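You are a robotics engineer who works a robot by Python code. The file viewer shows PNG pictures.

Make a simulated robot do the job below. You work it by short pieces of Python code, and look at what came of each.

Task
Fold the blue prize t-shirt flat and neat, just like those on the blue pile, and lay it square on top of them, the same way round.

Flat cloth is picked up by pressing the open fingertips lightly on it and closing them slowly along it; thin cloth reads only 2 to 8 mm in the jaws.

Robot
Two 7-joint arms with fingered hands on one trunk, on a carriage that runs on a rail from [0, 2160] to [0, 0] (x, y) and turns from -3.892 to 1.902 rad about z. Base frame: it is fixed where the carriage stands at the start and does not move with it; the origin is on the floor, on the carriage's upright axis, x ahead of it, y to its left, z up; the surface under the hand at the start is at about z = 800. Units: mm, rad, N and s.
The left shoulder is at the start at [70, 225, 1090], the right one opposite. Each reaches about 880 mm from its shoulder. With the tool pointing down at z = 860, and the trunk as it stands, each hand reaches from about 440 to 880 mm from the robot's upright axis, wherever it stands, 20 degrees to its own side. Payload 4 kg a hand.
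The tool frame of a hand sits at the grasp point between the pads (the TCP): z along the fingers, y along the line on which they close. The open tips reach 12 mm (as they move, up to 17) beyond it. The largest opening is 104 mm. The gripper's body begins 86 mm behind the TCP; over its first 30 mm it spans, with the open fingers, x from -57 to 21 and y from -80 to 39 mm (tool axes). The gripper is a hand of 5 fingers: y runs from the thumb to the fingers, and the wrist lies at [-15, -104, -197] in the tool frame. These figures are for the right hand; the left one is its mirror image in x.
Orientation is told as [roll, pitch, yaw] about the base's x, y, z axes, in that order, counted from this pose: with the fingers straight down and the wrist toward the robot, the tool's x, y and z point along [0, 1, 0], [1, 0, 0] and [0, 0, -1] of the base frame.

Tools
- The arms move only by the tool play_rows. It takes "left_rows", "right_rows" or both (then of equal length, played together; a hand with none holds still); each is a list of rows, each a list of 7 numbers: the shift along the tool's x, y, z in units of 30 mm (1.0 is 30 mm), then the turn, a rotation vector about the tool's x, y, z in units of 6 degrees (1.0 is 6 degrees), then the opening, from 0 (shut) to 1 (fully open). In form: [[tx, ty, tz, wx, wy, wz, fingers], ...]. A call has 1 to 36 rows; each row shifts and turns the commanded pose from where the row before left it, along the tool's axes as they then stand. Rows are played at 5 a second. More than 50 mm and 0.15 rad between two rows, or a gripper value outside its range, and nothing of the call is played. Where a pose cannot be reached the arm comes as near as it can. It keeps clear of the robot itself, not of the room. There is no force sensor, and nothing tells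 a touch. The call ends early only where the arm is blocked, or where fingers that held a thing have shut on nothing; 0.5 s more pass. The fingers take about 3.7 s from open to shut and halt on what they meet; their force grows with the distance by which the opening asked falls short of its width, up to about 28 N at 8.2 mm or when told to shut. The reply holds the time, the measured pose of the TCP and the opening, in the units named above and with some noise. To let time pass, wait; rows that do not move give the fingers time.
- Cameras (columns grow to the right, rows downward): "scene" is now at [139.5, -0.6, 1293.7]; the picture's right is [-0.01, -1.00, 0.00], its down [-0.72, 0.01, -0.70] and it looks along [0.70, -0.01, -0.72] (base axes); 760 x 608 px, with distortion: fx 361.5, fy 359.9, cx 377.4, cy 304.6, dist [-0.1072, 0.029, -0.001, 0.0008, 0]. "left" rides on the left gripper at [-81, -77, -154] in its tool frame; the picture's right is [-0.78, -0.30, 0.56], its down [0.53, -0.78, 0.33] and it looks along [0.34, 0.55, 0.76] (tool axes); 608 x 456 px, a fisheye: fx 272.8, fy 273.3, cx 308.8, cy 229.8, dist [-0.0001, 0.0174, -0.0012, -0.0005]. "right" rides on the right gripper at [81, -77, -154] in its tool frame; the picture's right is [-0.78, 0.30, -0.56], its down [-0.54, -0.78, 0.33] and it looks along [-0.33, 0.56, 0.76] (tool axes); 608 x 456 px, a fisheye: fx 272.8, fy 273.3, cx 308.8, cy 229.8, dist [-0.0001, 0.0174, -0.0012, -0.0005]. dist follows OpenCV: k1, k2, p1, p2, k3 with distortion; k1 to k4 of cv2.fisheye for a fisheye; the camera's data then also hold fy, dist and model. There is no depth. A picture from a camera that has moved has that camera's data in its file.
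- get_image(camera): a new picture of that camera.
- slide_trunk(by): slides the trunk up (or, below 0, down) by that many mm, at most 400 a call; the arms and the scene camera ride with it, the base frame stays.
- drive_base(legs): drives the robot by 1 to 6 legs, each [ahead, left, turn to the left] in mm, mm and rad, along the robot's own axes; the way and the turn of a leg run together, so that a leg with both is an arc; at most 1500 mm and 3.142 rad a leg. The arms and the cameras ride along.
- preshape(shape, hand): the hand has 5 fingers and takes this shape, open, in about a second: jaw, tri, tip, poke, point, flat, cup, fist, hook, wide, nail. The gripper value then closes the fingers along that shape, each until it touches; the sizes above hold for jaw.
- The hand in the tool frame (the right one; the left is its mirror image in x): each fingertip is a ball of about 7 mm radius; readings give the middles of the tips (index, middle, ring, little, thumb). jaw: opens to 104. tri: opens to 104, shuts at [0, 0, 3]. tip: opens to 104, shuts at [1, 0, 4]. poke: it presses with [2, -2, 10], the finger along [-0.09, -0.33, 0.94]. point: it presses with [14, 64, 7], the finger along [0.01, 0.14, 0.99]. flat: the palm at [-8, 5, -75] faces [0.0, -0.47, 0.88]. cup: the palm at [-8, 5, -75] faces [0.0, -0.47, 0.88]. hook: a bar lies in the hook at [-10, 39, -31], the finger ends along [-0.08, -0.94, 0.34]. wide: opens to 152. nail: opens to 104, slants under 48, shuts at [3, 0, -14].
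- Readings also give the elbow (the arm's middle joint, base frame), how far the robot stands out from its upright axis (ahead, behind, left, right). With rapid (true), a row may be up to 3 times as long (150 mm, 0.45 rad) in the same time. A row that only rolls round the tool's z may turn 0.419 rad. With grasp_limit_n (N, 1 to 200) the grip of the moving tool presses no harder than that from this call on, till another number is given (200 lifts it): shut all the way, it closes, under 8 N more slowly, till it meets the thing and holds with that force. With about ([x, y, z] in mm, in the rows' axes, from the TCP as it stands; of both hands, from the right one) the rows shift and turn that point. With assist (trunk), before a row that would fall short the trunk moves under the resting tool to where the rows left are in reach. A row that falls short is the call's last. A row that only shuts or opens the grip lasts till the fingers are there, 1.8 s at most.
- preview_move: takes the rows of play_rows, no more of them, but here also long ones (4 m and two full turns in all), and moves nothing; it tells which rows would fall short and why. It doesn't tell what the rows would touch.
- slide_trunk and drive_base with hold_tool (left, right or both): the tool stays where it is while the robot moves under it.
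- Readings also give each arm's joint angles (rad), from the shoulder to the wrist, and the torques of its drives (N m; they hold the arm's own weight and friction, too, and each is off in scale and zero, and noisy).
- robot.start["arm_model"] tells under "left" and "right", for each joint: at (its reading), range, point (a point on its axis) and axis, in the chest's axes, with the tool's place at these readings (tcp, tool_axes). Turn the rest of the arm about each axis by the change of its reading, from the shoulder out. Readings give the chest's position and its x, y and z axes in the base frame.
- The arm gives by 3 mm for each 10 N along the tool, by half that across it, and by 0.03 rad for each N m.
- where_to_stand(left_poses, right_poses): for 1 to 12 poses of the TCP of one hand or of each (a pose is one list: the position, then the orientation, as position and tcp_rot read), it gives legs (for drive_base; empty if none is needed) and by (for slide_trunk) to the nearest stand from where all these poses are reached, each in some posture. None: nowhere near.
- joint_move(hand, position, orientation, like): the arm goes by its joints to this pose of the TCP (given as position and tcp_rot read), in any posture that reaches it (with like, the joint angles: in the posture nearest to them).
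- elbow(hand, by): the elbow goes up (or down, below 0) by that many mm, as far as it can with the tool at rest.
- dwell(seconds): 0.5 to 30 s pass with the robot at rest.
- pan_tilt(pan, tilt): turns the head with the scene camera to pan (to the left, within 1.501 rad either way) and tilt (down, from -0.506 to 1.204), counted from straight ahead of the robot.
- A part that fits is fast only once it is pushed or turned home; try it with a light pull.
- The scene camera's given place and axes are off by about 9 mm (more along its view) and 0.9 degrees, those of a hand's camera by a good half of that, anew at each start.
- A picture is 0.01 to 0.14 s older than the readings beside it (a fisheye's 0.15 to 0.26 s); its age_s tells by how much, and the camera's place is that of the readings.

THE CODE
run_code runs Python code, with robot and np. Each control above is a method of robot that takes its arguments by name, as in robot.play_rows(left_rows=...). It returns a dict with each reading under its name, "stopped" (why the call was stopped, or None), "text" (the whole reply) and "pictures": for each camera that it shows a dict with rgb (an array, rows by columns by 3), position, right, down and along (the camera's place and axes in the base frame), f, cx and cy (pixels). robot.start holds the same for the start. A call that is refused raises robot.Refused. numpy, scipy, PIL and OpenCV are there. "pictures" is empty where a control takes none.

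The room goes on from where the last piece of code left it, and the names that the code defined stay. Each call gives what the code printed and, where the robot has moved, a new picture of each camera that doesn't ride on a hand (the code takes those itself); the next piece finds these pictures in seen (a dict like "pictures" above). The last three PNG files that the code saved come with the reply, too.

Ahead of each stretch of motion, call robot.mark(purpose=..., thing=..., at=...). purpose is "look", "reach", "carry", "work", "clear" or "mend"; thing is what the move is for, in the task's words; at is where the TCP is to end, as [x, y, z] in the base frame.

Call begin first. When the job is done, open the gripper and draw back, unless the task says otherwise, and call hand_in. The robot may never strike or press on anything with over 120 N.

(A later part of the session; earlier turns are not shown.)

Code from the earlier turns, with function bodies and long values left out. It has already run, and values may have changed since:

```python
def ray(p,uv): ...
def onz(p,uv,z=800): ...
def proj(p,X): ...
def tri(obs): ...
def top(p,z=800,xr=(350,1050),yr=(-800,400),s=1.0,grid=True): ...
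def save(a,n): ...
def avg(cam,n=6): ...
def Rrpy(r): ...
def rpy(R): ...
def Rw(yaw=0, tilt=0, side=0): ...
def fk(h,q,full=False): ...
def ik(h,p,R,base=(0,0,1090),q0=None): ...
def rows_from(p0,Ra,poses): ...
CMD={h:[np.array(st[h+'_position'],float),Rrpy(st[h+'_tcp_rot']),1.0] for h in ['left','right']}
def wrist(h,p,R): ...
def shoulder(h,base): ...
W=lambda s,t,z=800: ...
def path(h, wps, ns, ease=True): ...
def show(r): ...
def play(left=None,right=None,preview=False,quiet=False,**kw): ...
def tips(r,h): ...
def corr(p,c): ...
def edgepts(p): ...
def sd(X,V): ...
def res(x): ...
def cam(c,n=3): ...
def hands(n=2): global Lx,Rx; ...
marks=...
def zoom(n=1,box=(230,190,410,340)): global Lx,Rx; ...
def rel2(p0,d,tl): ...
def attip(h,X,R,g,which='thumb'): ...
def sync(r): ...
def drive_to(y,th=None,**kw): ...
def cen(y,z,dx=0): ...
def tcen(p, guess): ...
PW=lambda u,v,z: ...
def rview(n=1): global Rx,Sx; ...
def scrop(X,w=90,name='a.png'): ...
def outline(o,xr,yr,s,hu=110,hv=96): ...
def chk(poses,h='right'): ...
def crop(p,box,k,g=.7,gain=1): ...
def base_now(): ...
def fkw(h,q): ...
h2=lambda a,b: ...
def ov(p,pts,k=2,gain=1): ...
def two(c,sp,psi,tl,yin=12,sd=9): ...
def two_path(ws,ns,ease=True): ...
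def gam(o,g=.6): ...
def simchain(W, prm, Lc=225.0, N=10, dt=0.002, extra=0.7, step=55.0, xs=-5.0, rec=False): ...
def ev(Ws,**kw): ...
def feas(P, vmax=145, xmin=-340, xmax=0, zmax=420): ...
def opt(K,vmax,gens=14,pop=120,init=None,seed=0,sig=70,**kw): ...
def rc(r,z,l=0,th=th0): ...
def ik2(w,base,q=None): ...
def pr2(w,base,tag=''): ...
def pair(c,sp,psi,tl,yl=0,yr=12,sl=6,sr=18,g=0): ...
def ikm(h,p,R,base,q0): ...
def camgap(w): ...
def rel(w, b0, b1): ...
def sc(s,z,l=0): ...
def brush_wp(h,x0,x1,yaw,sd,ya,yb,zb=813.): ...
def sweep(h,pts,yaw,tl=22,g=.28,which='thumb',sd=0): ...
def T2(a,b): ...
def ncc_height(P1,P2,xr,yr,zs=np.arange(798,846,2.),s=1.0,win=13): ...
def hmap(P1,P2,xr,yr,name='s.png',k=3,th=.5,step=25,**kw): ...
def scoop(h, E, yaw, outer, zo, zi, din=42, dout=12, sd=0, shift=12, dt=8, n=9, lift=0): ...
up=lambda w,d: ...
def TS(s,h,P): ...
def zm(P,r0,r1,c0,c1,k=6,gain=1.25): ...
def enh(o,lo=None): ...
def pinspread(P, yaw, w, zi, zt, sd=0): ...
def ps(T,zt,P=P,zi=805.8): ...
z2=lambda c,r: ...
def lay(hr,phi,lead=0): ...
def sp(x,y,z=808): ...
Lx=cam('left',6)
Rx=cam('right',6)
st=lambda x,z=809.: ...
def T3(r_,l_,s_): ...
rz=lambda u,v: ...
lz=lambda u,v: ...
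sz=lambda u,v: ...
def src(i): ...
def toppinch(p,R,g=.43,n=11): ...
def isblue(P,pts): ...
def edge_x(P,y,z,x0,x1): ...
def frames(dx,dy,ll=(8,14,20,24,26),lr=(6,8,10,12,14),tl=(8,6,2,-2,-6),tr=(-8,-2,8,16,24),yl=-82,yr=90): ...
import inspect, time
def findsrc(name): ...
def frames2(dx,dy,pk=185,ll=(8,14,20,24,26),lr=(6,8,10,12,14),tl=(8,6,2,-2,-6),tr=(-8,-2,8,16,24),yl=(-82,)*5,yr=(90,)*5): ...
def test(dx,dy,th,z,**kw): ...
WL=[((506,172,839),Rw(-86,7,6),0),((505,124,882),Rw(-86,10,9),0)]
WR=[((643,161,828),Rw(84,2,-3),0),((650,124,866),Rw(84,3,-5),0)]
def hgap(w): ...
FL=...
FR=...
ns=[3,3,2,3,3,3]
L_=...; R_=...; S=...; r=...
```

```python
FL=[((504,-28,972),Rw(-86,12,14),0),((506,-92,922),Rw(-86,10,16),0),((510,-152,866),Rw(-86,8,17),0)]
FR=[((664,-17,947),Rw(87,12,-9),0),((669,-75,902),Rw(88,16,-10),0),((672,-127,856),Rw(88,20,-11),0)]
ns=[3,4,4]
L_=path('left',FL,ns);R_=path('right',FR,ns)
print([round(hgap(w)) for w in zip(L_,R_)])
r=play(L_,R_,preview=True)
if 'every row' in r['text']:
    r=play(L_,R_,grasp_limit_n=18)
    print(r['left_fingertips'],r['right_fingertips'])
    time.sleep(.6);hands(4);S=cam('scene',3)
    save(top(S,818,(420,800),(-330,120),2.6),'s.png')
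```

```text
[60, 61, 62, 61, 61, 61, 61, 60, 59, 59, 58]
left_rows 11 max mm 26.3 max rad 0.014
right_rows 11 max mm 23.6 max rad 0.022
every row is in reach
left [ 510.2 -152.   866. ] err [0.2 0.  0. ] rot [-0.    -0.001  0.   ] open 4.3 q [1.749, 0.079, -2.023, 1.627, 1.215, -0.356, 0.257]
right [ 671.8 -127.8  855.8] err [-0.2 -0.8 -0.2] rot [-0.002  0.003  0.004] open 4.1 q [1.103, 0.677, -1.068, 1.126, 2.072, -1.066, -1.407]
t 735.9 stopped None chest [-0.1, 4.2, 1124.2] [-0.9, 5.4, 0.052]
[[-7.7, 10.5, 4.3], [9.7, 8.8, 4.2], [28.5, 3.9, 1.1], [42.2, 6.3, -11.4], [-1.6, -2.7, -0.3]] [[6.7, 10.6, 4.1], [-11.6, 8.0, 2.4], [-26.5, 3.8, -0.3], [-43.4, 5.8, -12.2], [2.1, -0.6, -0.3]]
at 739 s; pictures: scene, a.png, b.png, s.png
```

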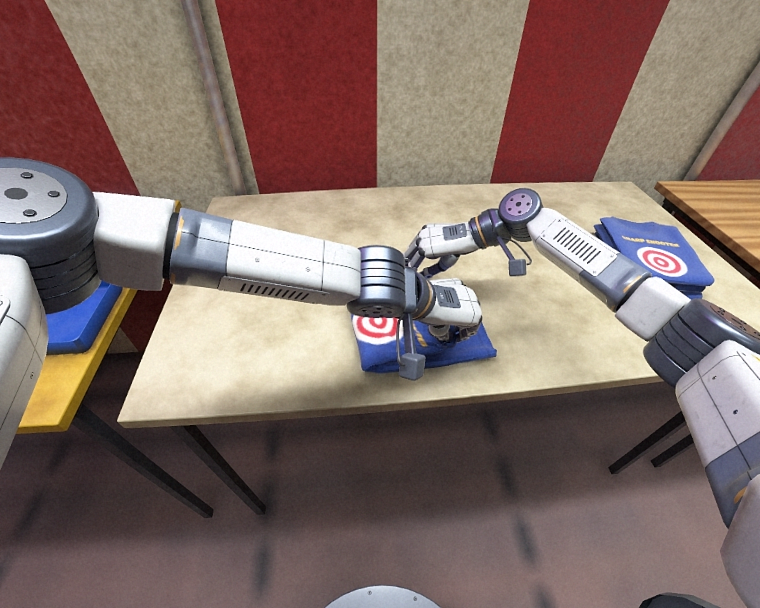

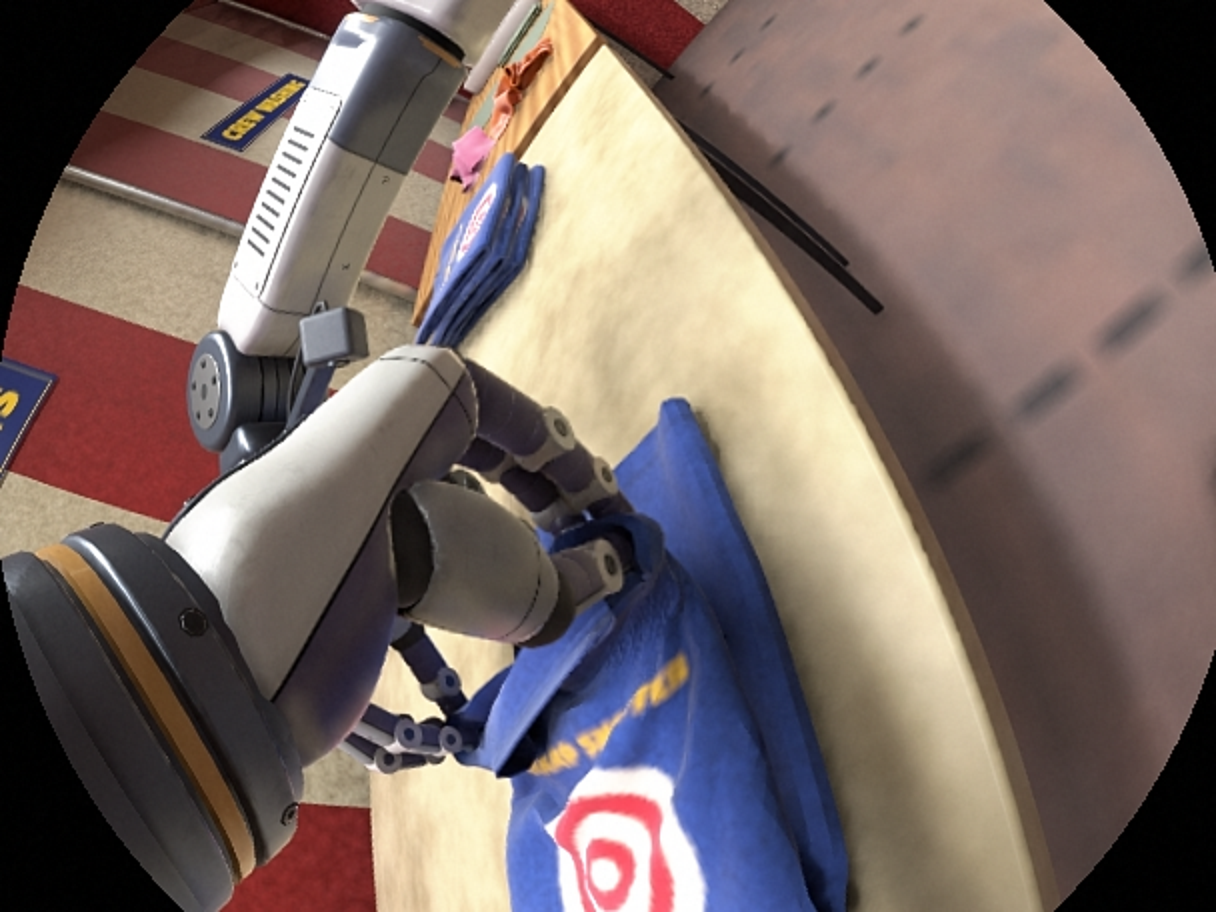

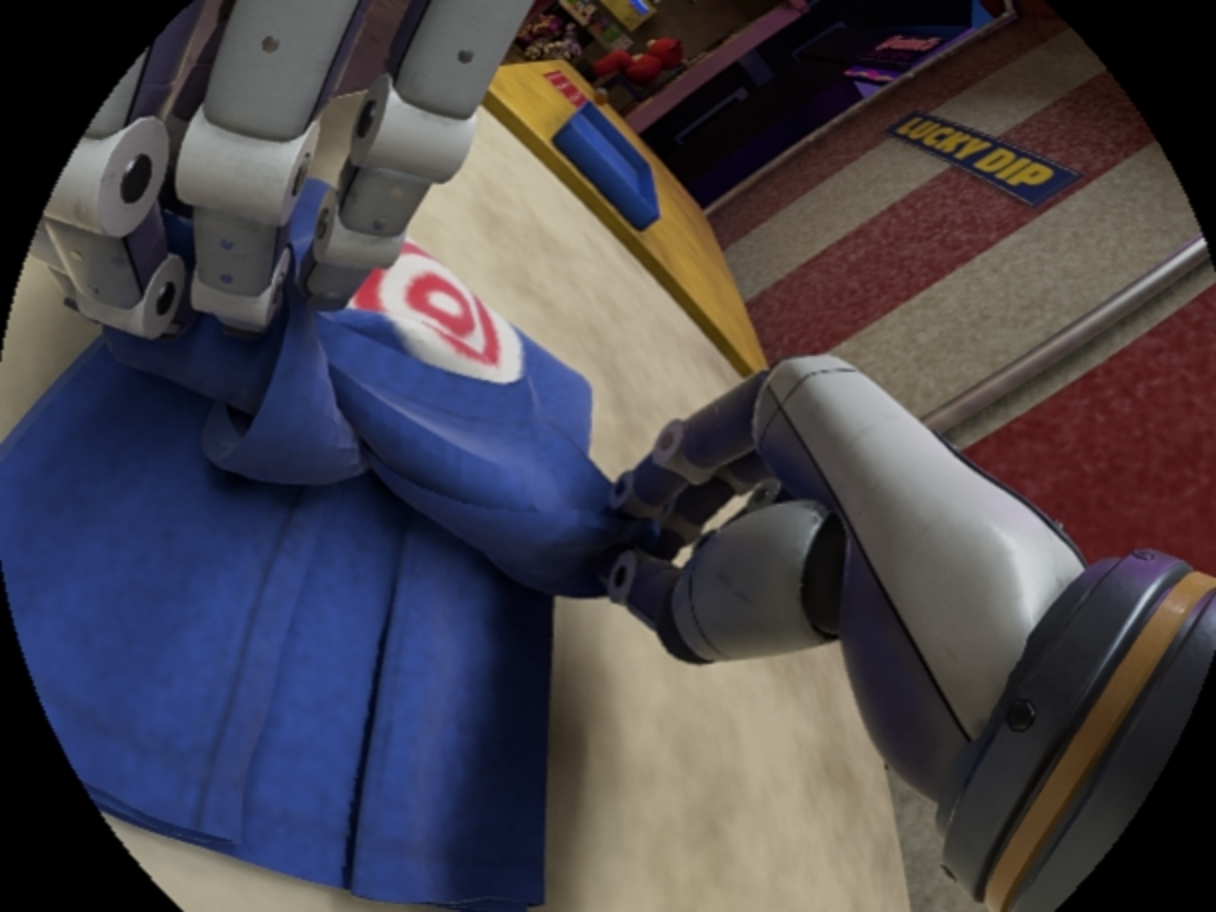

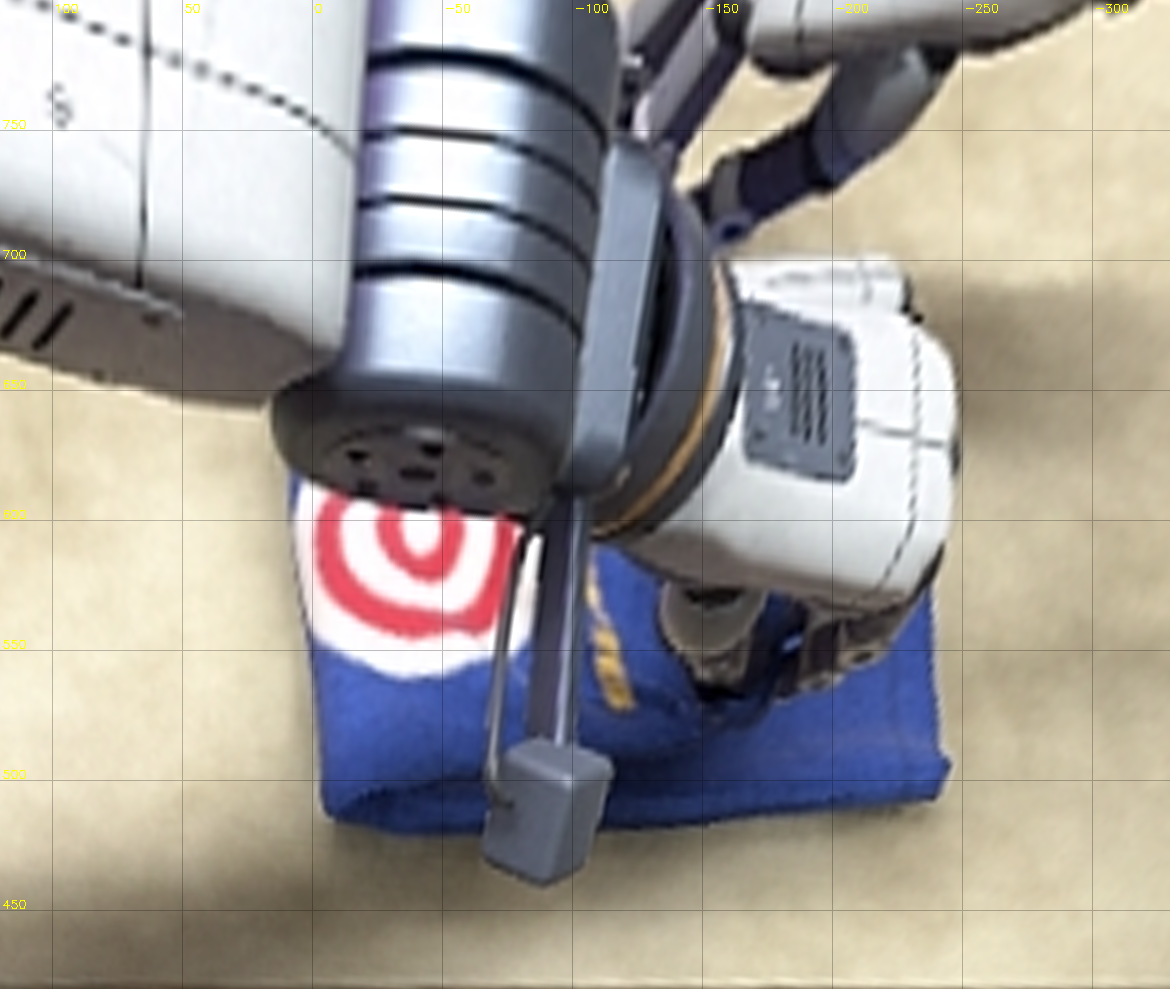

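```python
xr=(450,730);yr=(-280,50);tp=np.vstack([tips(r,'left'),tips(r,'right')])
save(np.hstack([marks(np.clip(top(P,z=z_,xr=xr,yr=yr,s=2.6)*g_,0,255).astype(np.uint8),tp,xr,yr,2.6) for P,g_,z_ in [(Lx,1.2,825),(Rx,1.6,825)]]),'s.png')
save(zm(Lx,240,456,210,440,5,1.5),'a.png');save(zm(Rx,90,320,60,340,4,1.9),'b.png')
print('target',T3((223,151),(301,435),(376.5,322)))
```

```text
target (array([582.3, -37.9, 833.5]), array([1.8, 1. , 2.7]))
at 739 s; pictures: s.png, a.png, b.png
```

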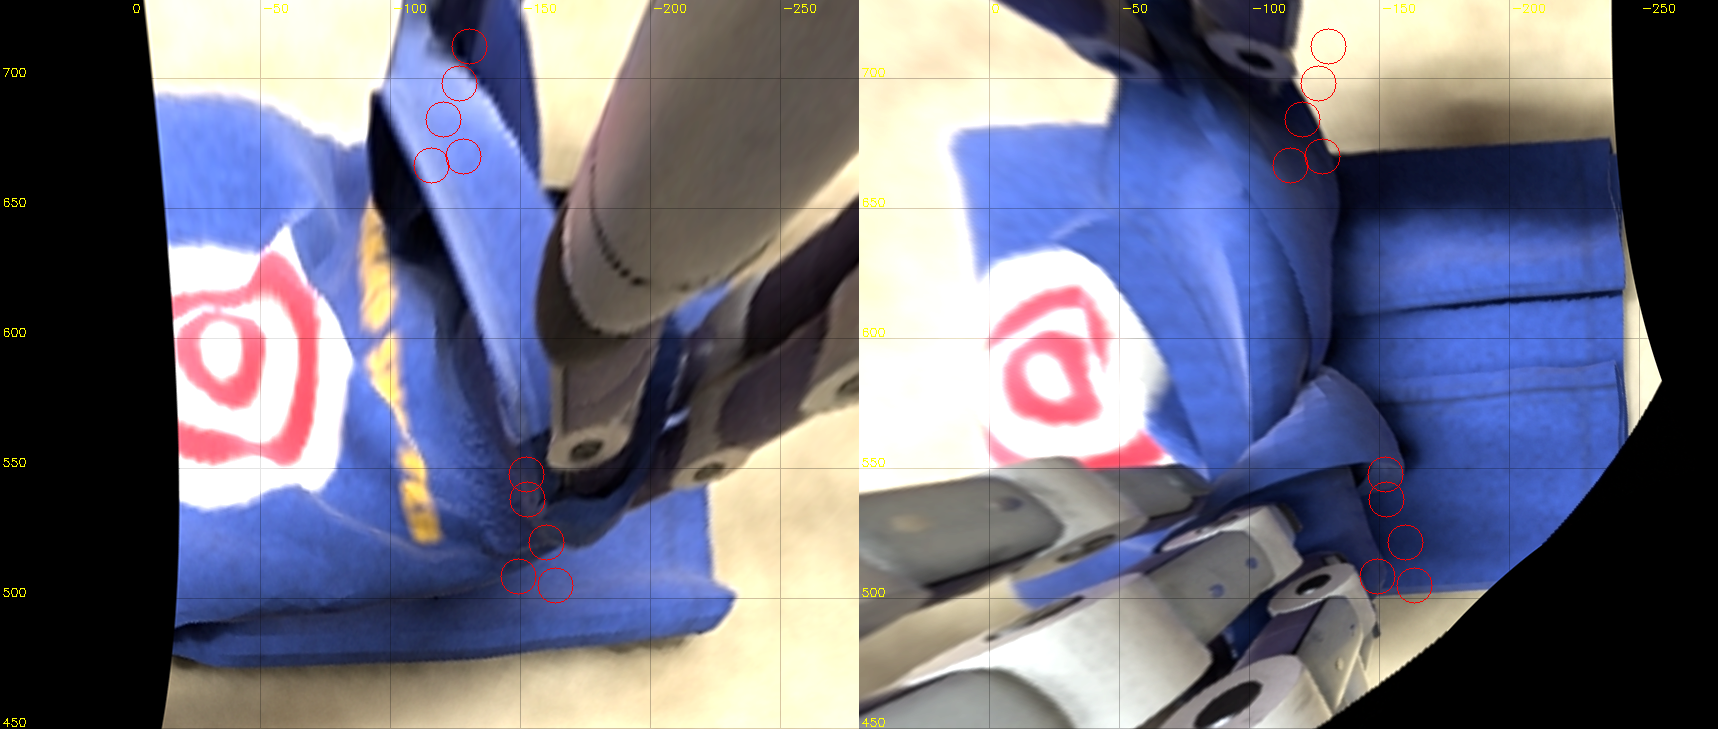

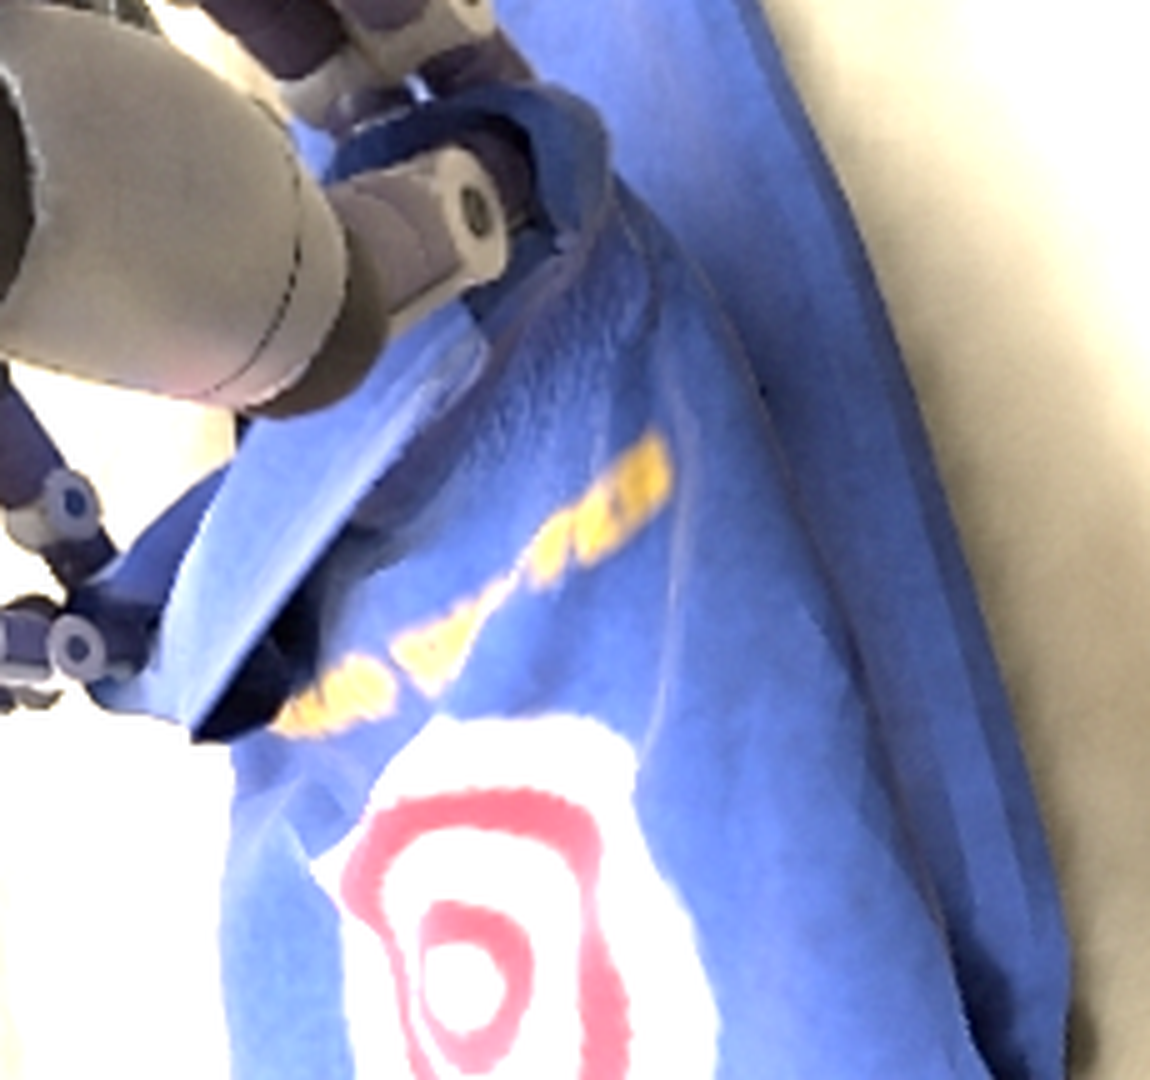

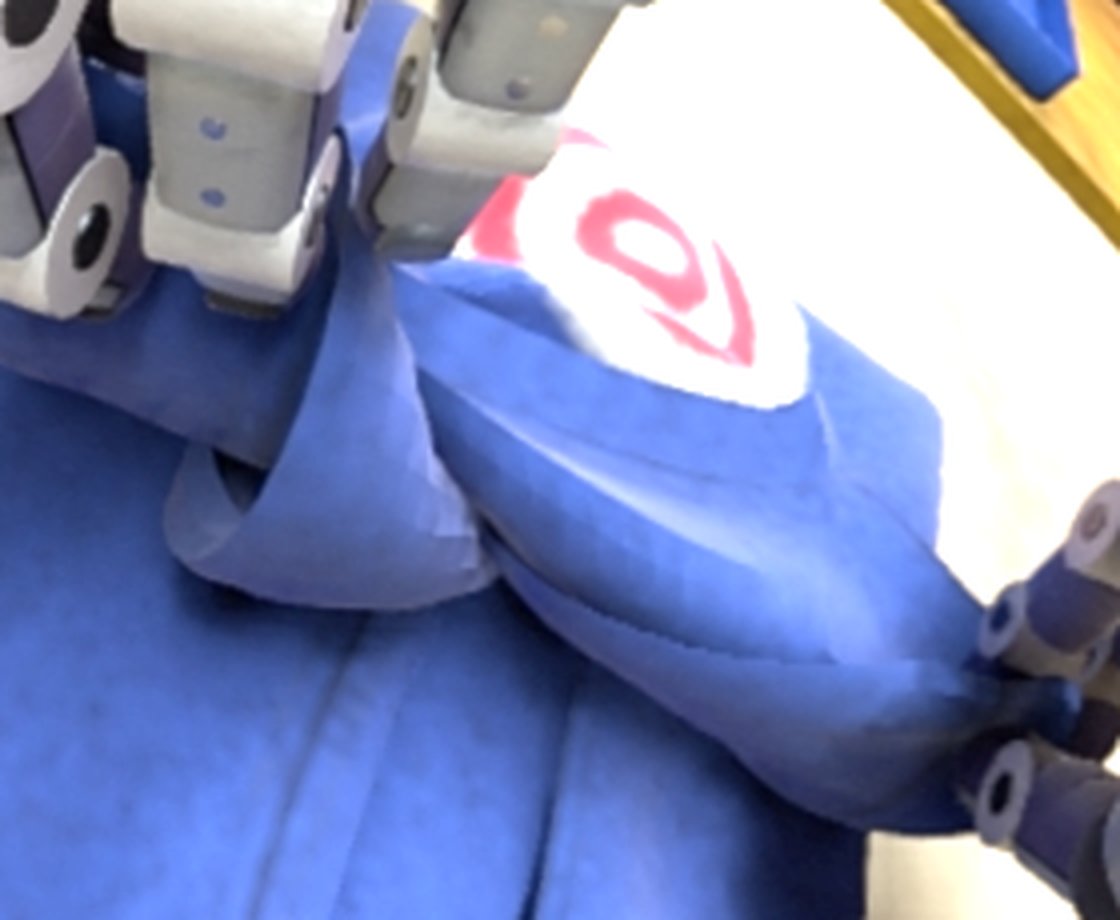

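```python
FL=[((506,-182,850),Rw(-86,7,17),0),((504,-199,836),Rw(-86,6,17),0)]
FR=[((675,-160,846),Rw(88,21,-11),0),((676,-178,834),Rw(88,22,-11),0)]
ns=[3,3]
L_=path('left',FL,ns);R_=path('right',FR,ns)
print([round(hgap(w)) for w in zip(L_,R_)])
r=play(L_,R_,preview=True)
if 'every row' in r['text']:
    r=play(L_,R_,grasp_limit_n=18)
    print(r['left_fingertips'],r['right_fingertips'])
    time.sleep(.6);hands(4);S=cam('scene',3)
    save(top(S,818,(420,800),(-330,120),2.6),'s.png')
```

```text
[60, 62, 64, 65, 66, 66]
left_rows 6 max mm 14.7 max rad 0.007
right_rows 6 max mm 15.0 max rad 0.007
every row is in reach
left [ 505.4 -199.1  836. ] err [ 1.4 -0.1 -0. ] rot [-0.003 -0.001  0.002] open 4.3 q [1.641, -0.051, -1.958, 1.489, 1.199, -0.45, 0.222]
right [ 676.1 -178.6  833.8] err [ 0.1 -0.6 -0.2] rot [0.002 0.005 0.005] open 4.1 q [1.07, 0.705, -1.028, 0.998, 2.162, -1.157, -1.567]
t 743.0 stopped None chest [0.2, 4.2, 1118.2] [-0.9, 5.5, 0.052]
[[-7.7, 10.5, 4.3], [9.7, 8.8, 4.2], [28.5, 3.9, 1.1], [42.2, 6.3, -11.4], [-1.4, -3.8, -0.6]] [[8.9, 11.2, 4.7], [-11.6, 8.0, 2.4], [-26.5, 3.8, -0.3], [-43.4, 5.8, -12.2], [2.1, -0.6, -0.3]]
at 743 s; pictures: scene, a.png, b.png, s.png
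```

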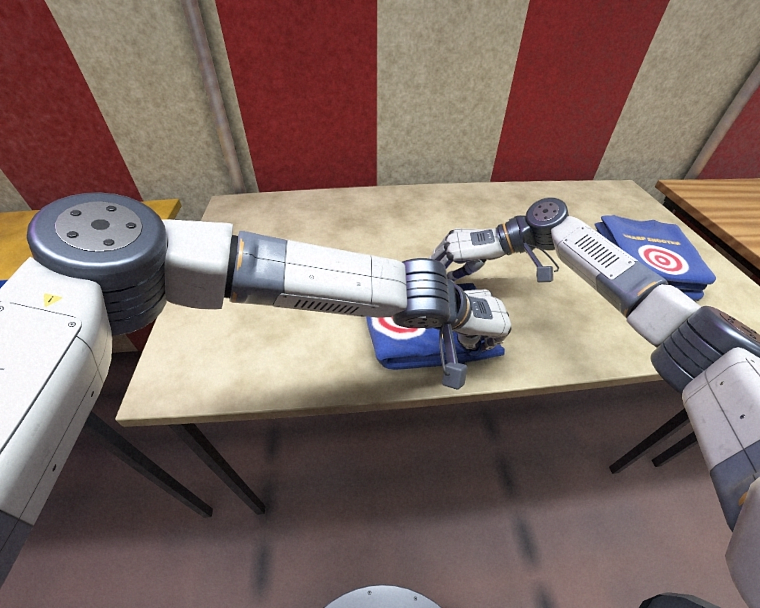

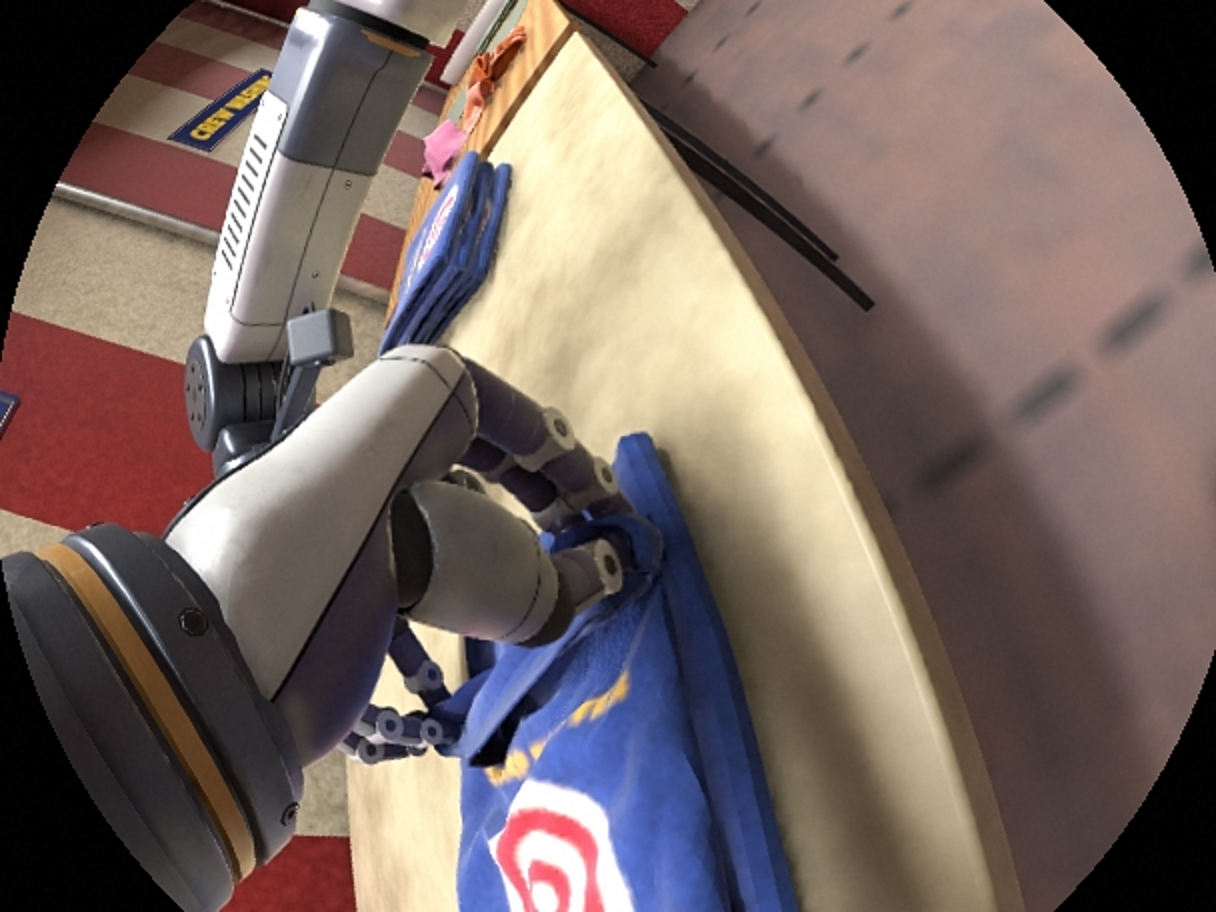

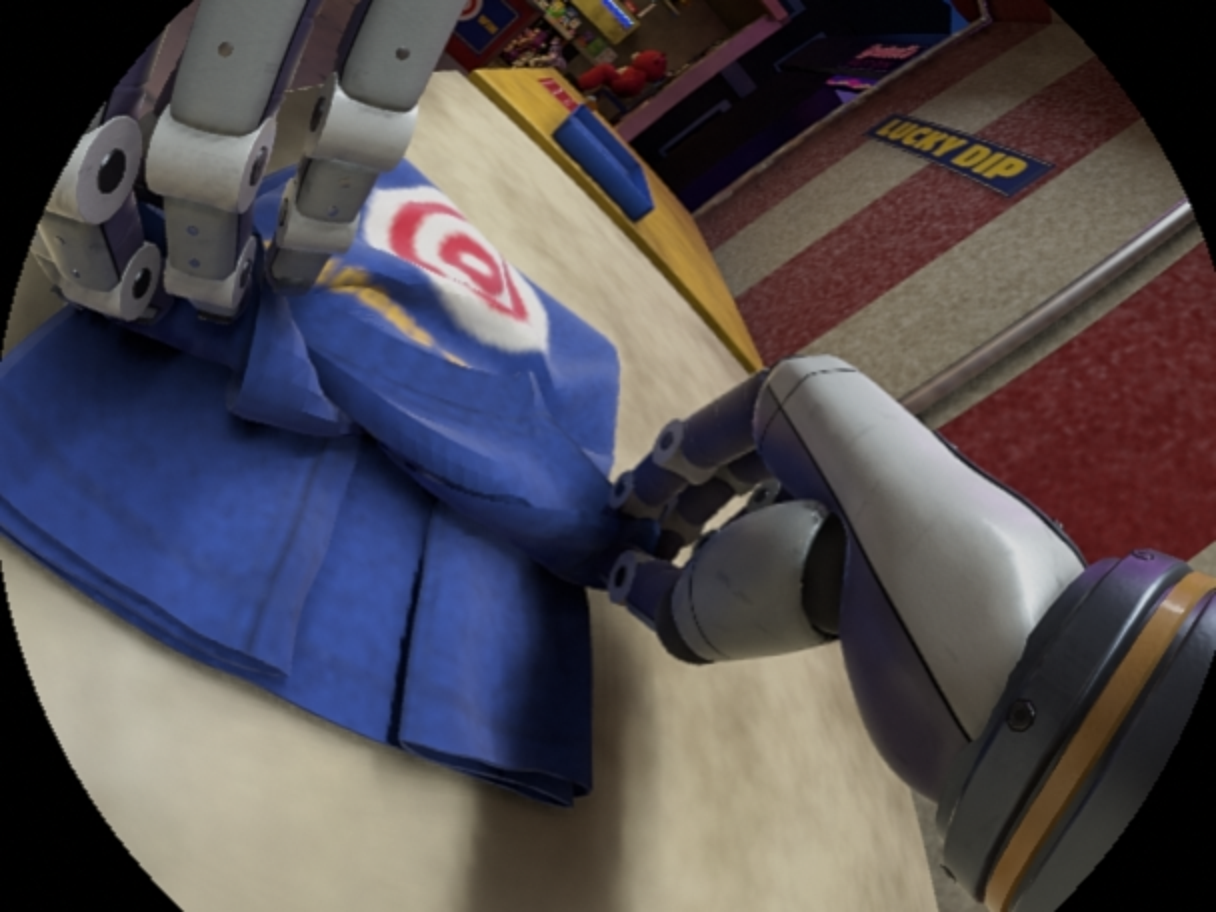

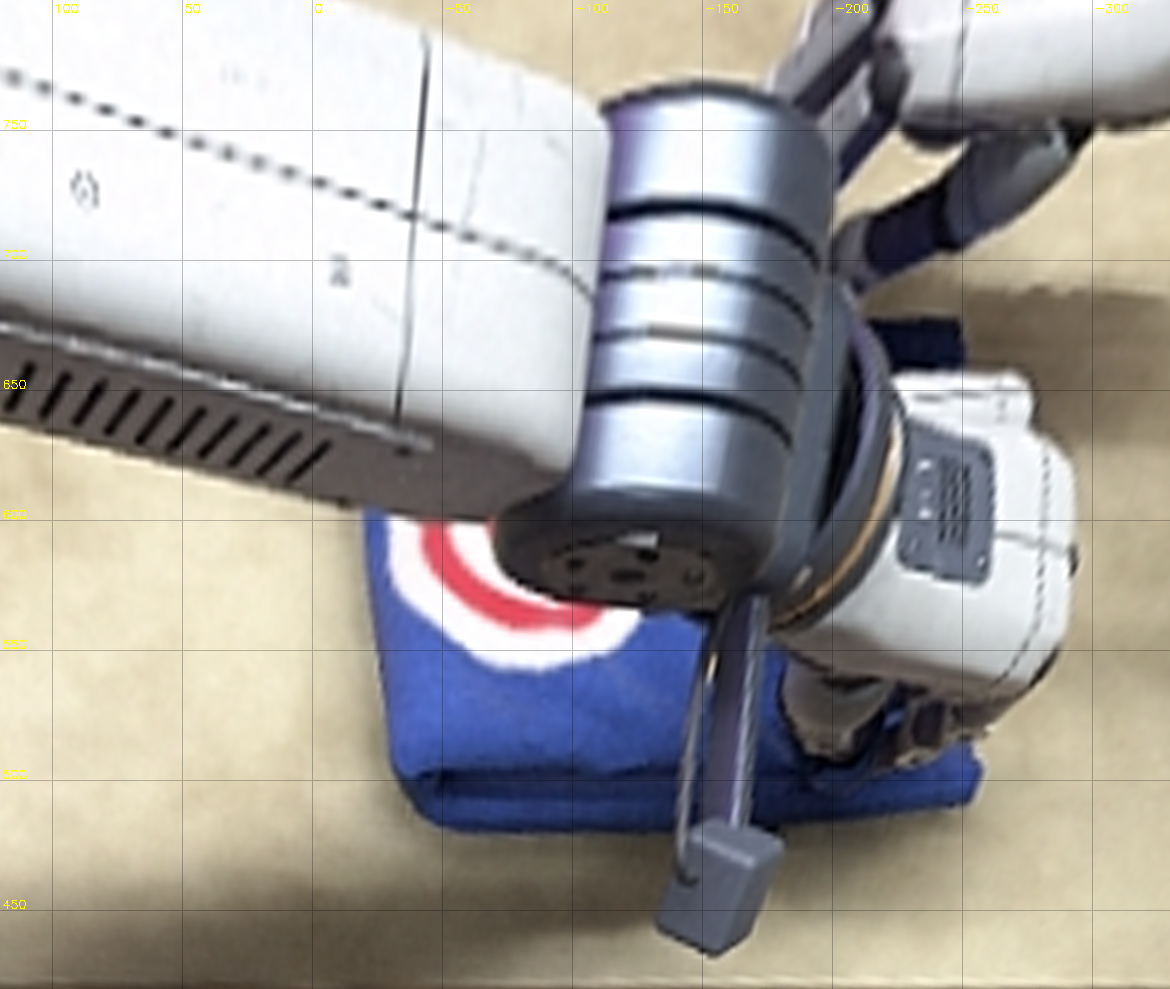

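```python
print(tips(r,'left').round(1),tips(r,'right').round(1))
WL=[attip('left',(506,-194,831),Rw(-86,10,16),.06),attip('left',(506,-196,828),Rw(-86,19,15),.25),attip('left',(509,-248,825),Rw(-86,20,15),.25),attip('left',(509,-254,860),Rw(-84,20,15),.28)]
WR=[attip('right',(671,-170,830),Rw(88,10,-9),.06,'finger'),attip('right',(670,-172,827),Rw(88,-9,-6),.25,'finger'),attip('right',(671,-232,823.5),Rw(88,-10,-6),.25,'finger'),attip('right',(674,-238,862),Rw(88,-8,-6),.28,'finger')]
ns=[2,4,6,3]
L_=path('left',WL,ns,ease=False);R_=path('right',WR,ns,ease=False)
print([round(hgap(w)) for w in zip(L_,R_)])
r=play(L_,R_,preview=True)
```

```text
[[ 500.1 -210.6  830.8]
 [ 516.5 -207.2  835.8]
 [ 533.1 -200.2  843.7]
 [ 542.6 -200.2  859.8]
 [ 503.6 -195.4  835.8]] [[ 668.6 -165.6  832.2]
 [ 688.2 -171.5  836.6]
 [ 702.1 -177.9  840.1]
 [ 716.4 -182.1  854.6]
 [ 674.  -179.1  833.5]]
[61, 60, 58, 57, 58, 59, 60, 60, 61, 61, 62, 62, 63, 65, 67]
left_rows 15 max mm 16.4 max rad 0.04
right_rows 15 max mm 17.5 max rad 0.106
every row is in reach
at 743 s; pictures: scene
```

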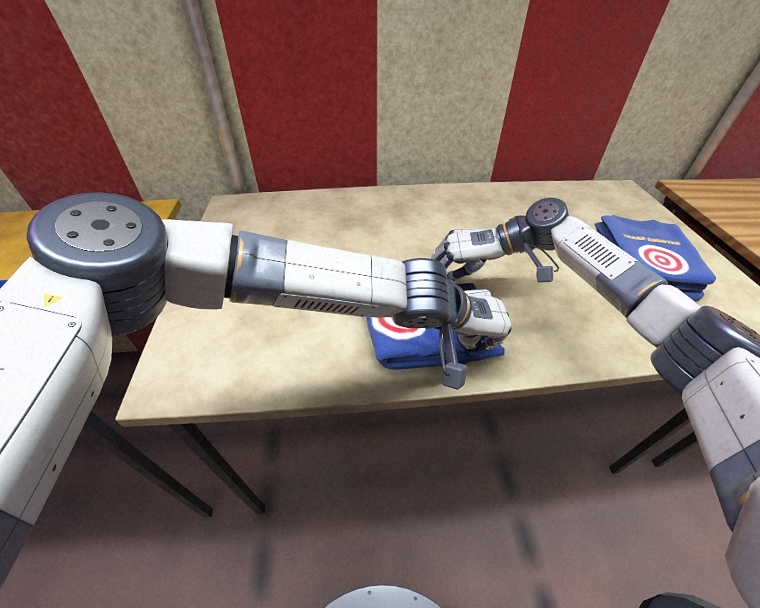

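```python
robot.mark(purpose='work',thing='blue prize t-shirt (set the collar down and stroke it flat)',at=[float(v) for v in WL[2][0]])
r=play(L_[:6],R_[:6],grasp_limit_n=18)
time.sleep(.6);hands(4)
print(tips(r,'left').round(1),tips(r,'right').round(1))
```

```text
left [ 506.5 -214.4  837.5] err [-0.   0.   0.1] rot [0.005 0.004 0.001] open 26.4 q [1.473, 0.038, -1.847, 1.496, 1.014, -0.323, 0.258]
right [ 667.3 -192.3  833.5] err [ 0.9 -0.7 -0.4] rot [0.003 0.002 0.002] open 28.1 q [1.307, 0.653, -1.302, 1.098, 1.742, -1.264, -1.171]
t 745.0 stopped None chest [-0.1, 4.1, 1118.5] [-0.9, 5.4, 0.052]
[[ 502.6 -235.7  838.9]
 [ 520.1 -233.1  842.8]
 [ 534.5 -230.3  851.5]
 [ 546.4 -225.1  865.7]
 [ 505.5 -195.5  827.9]] [[ 662.7 -168.8  825.5]
 [ 680.1 -173.1  828. ]
 [ 695.3 -171.8  833. ]
 [ 709.4 -169.   845.8]
 [ 666.4 -213.9  834.5]]
at 746 s; pictures: scene, a.png, b.png
```

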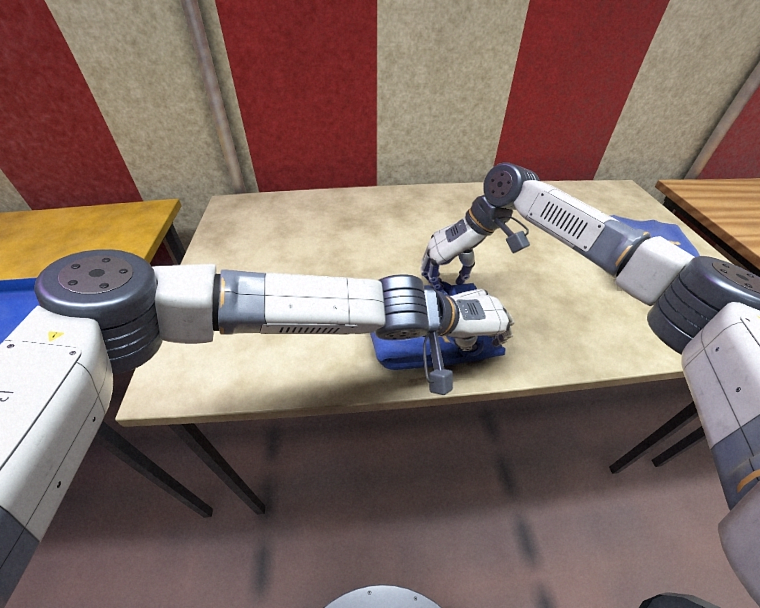

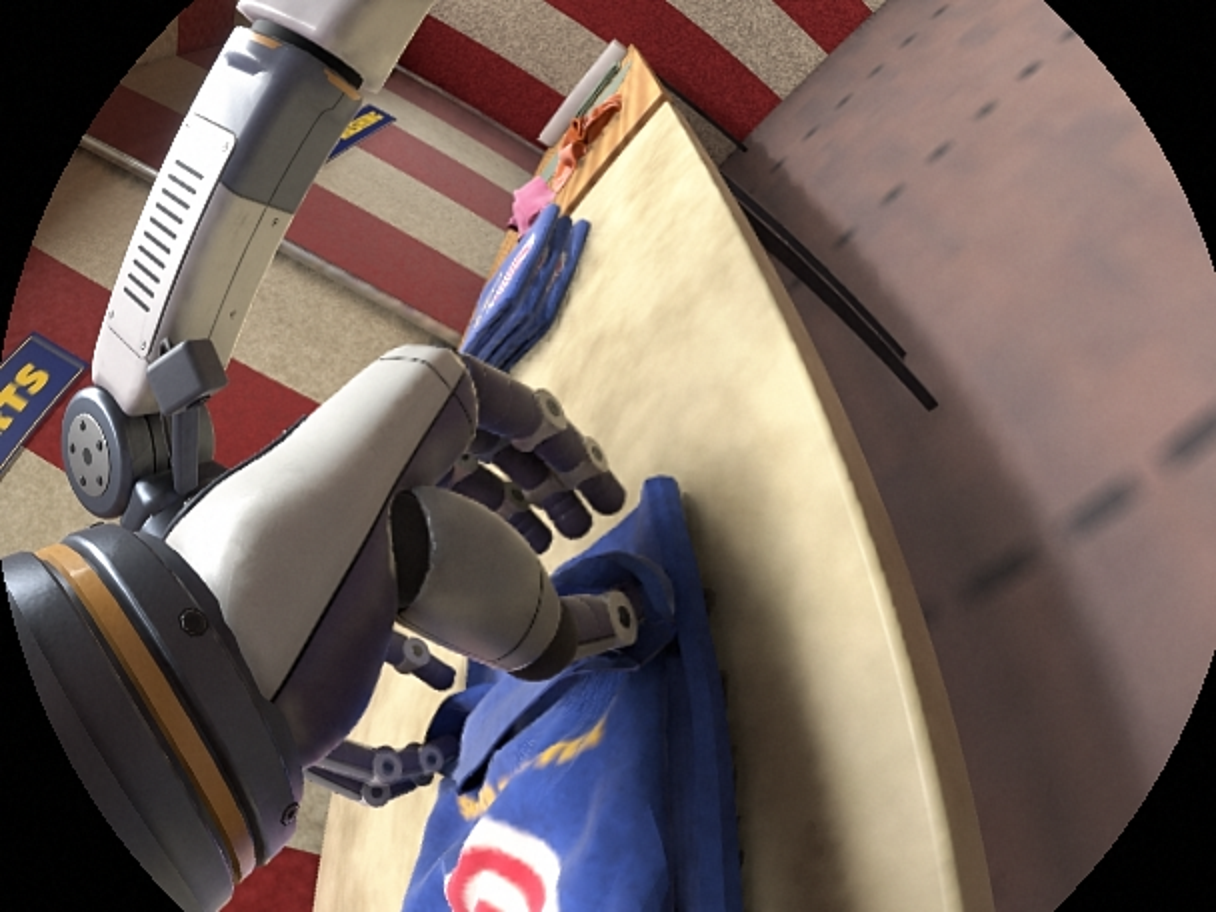

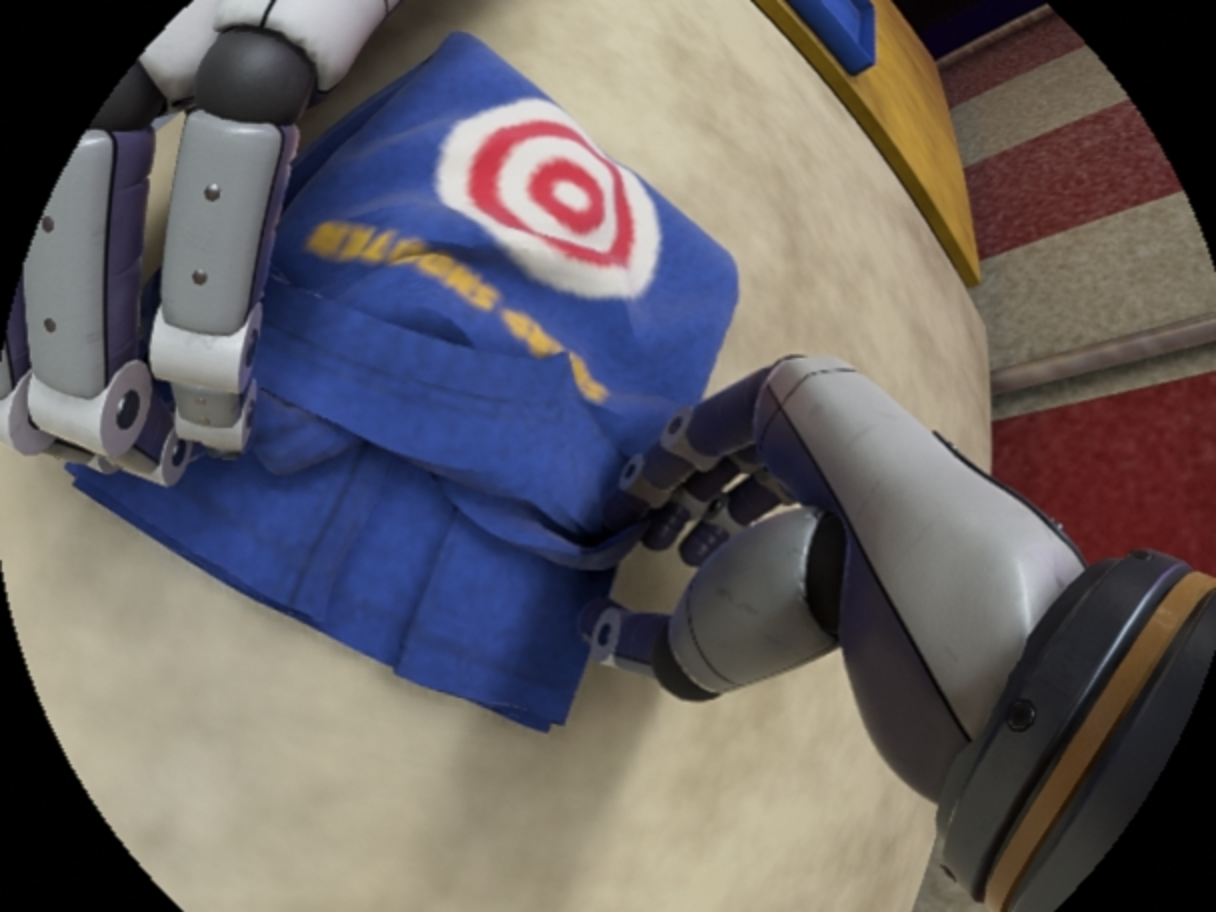

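```python
hands(8)
xr=(450,730);yr=(-290,10);tp=np.vstack([tips(r,'left'),tips(r,'right')])
save(marks(np.clip(top(Rx,z=824,xr=xr,yr=yr,s=3.4)*1.7,0,255).astype(np.uint8),tp,xr,yr,3.4),'s.png')
save(zm(Lx,250,420,200,380,6,1.7),'a.png');save(zm(Rx,120,310,110,360,5,2.0),'b.png')
```

```text
at 746 s; pictures: s.png, a.png, b.png
```

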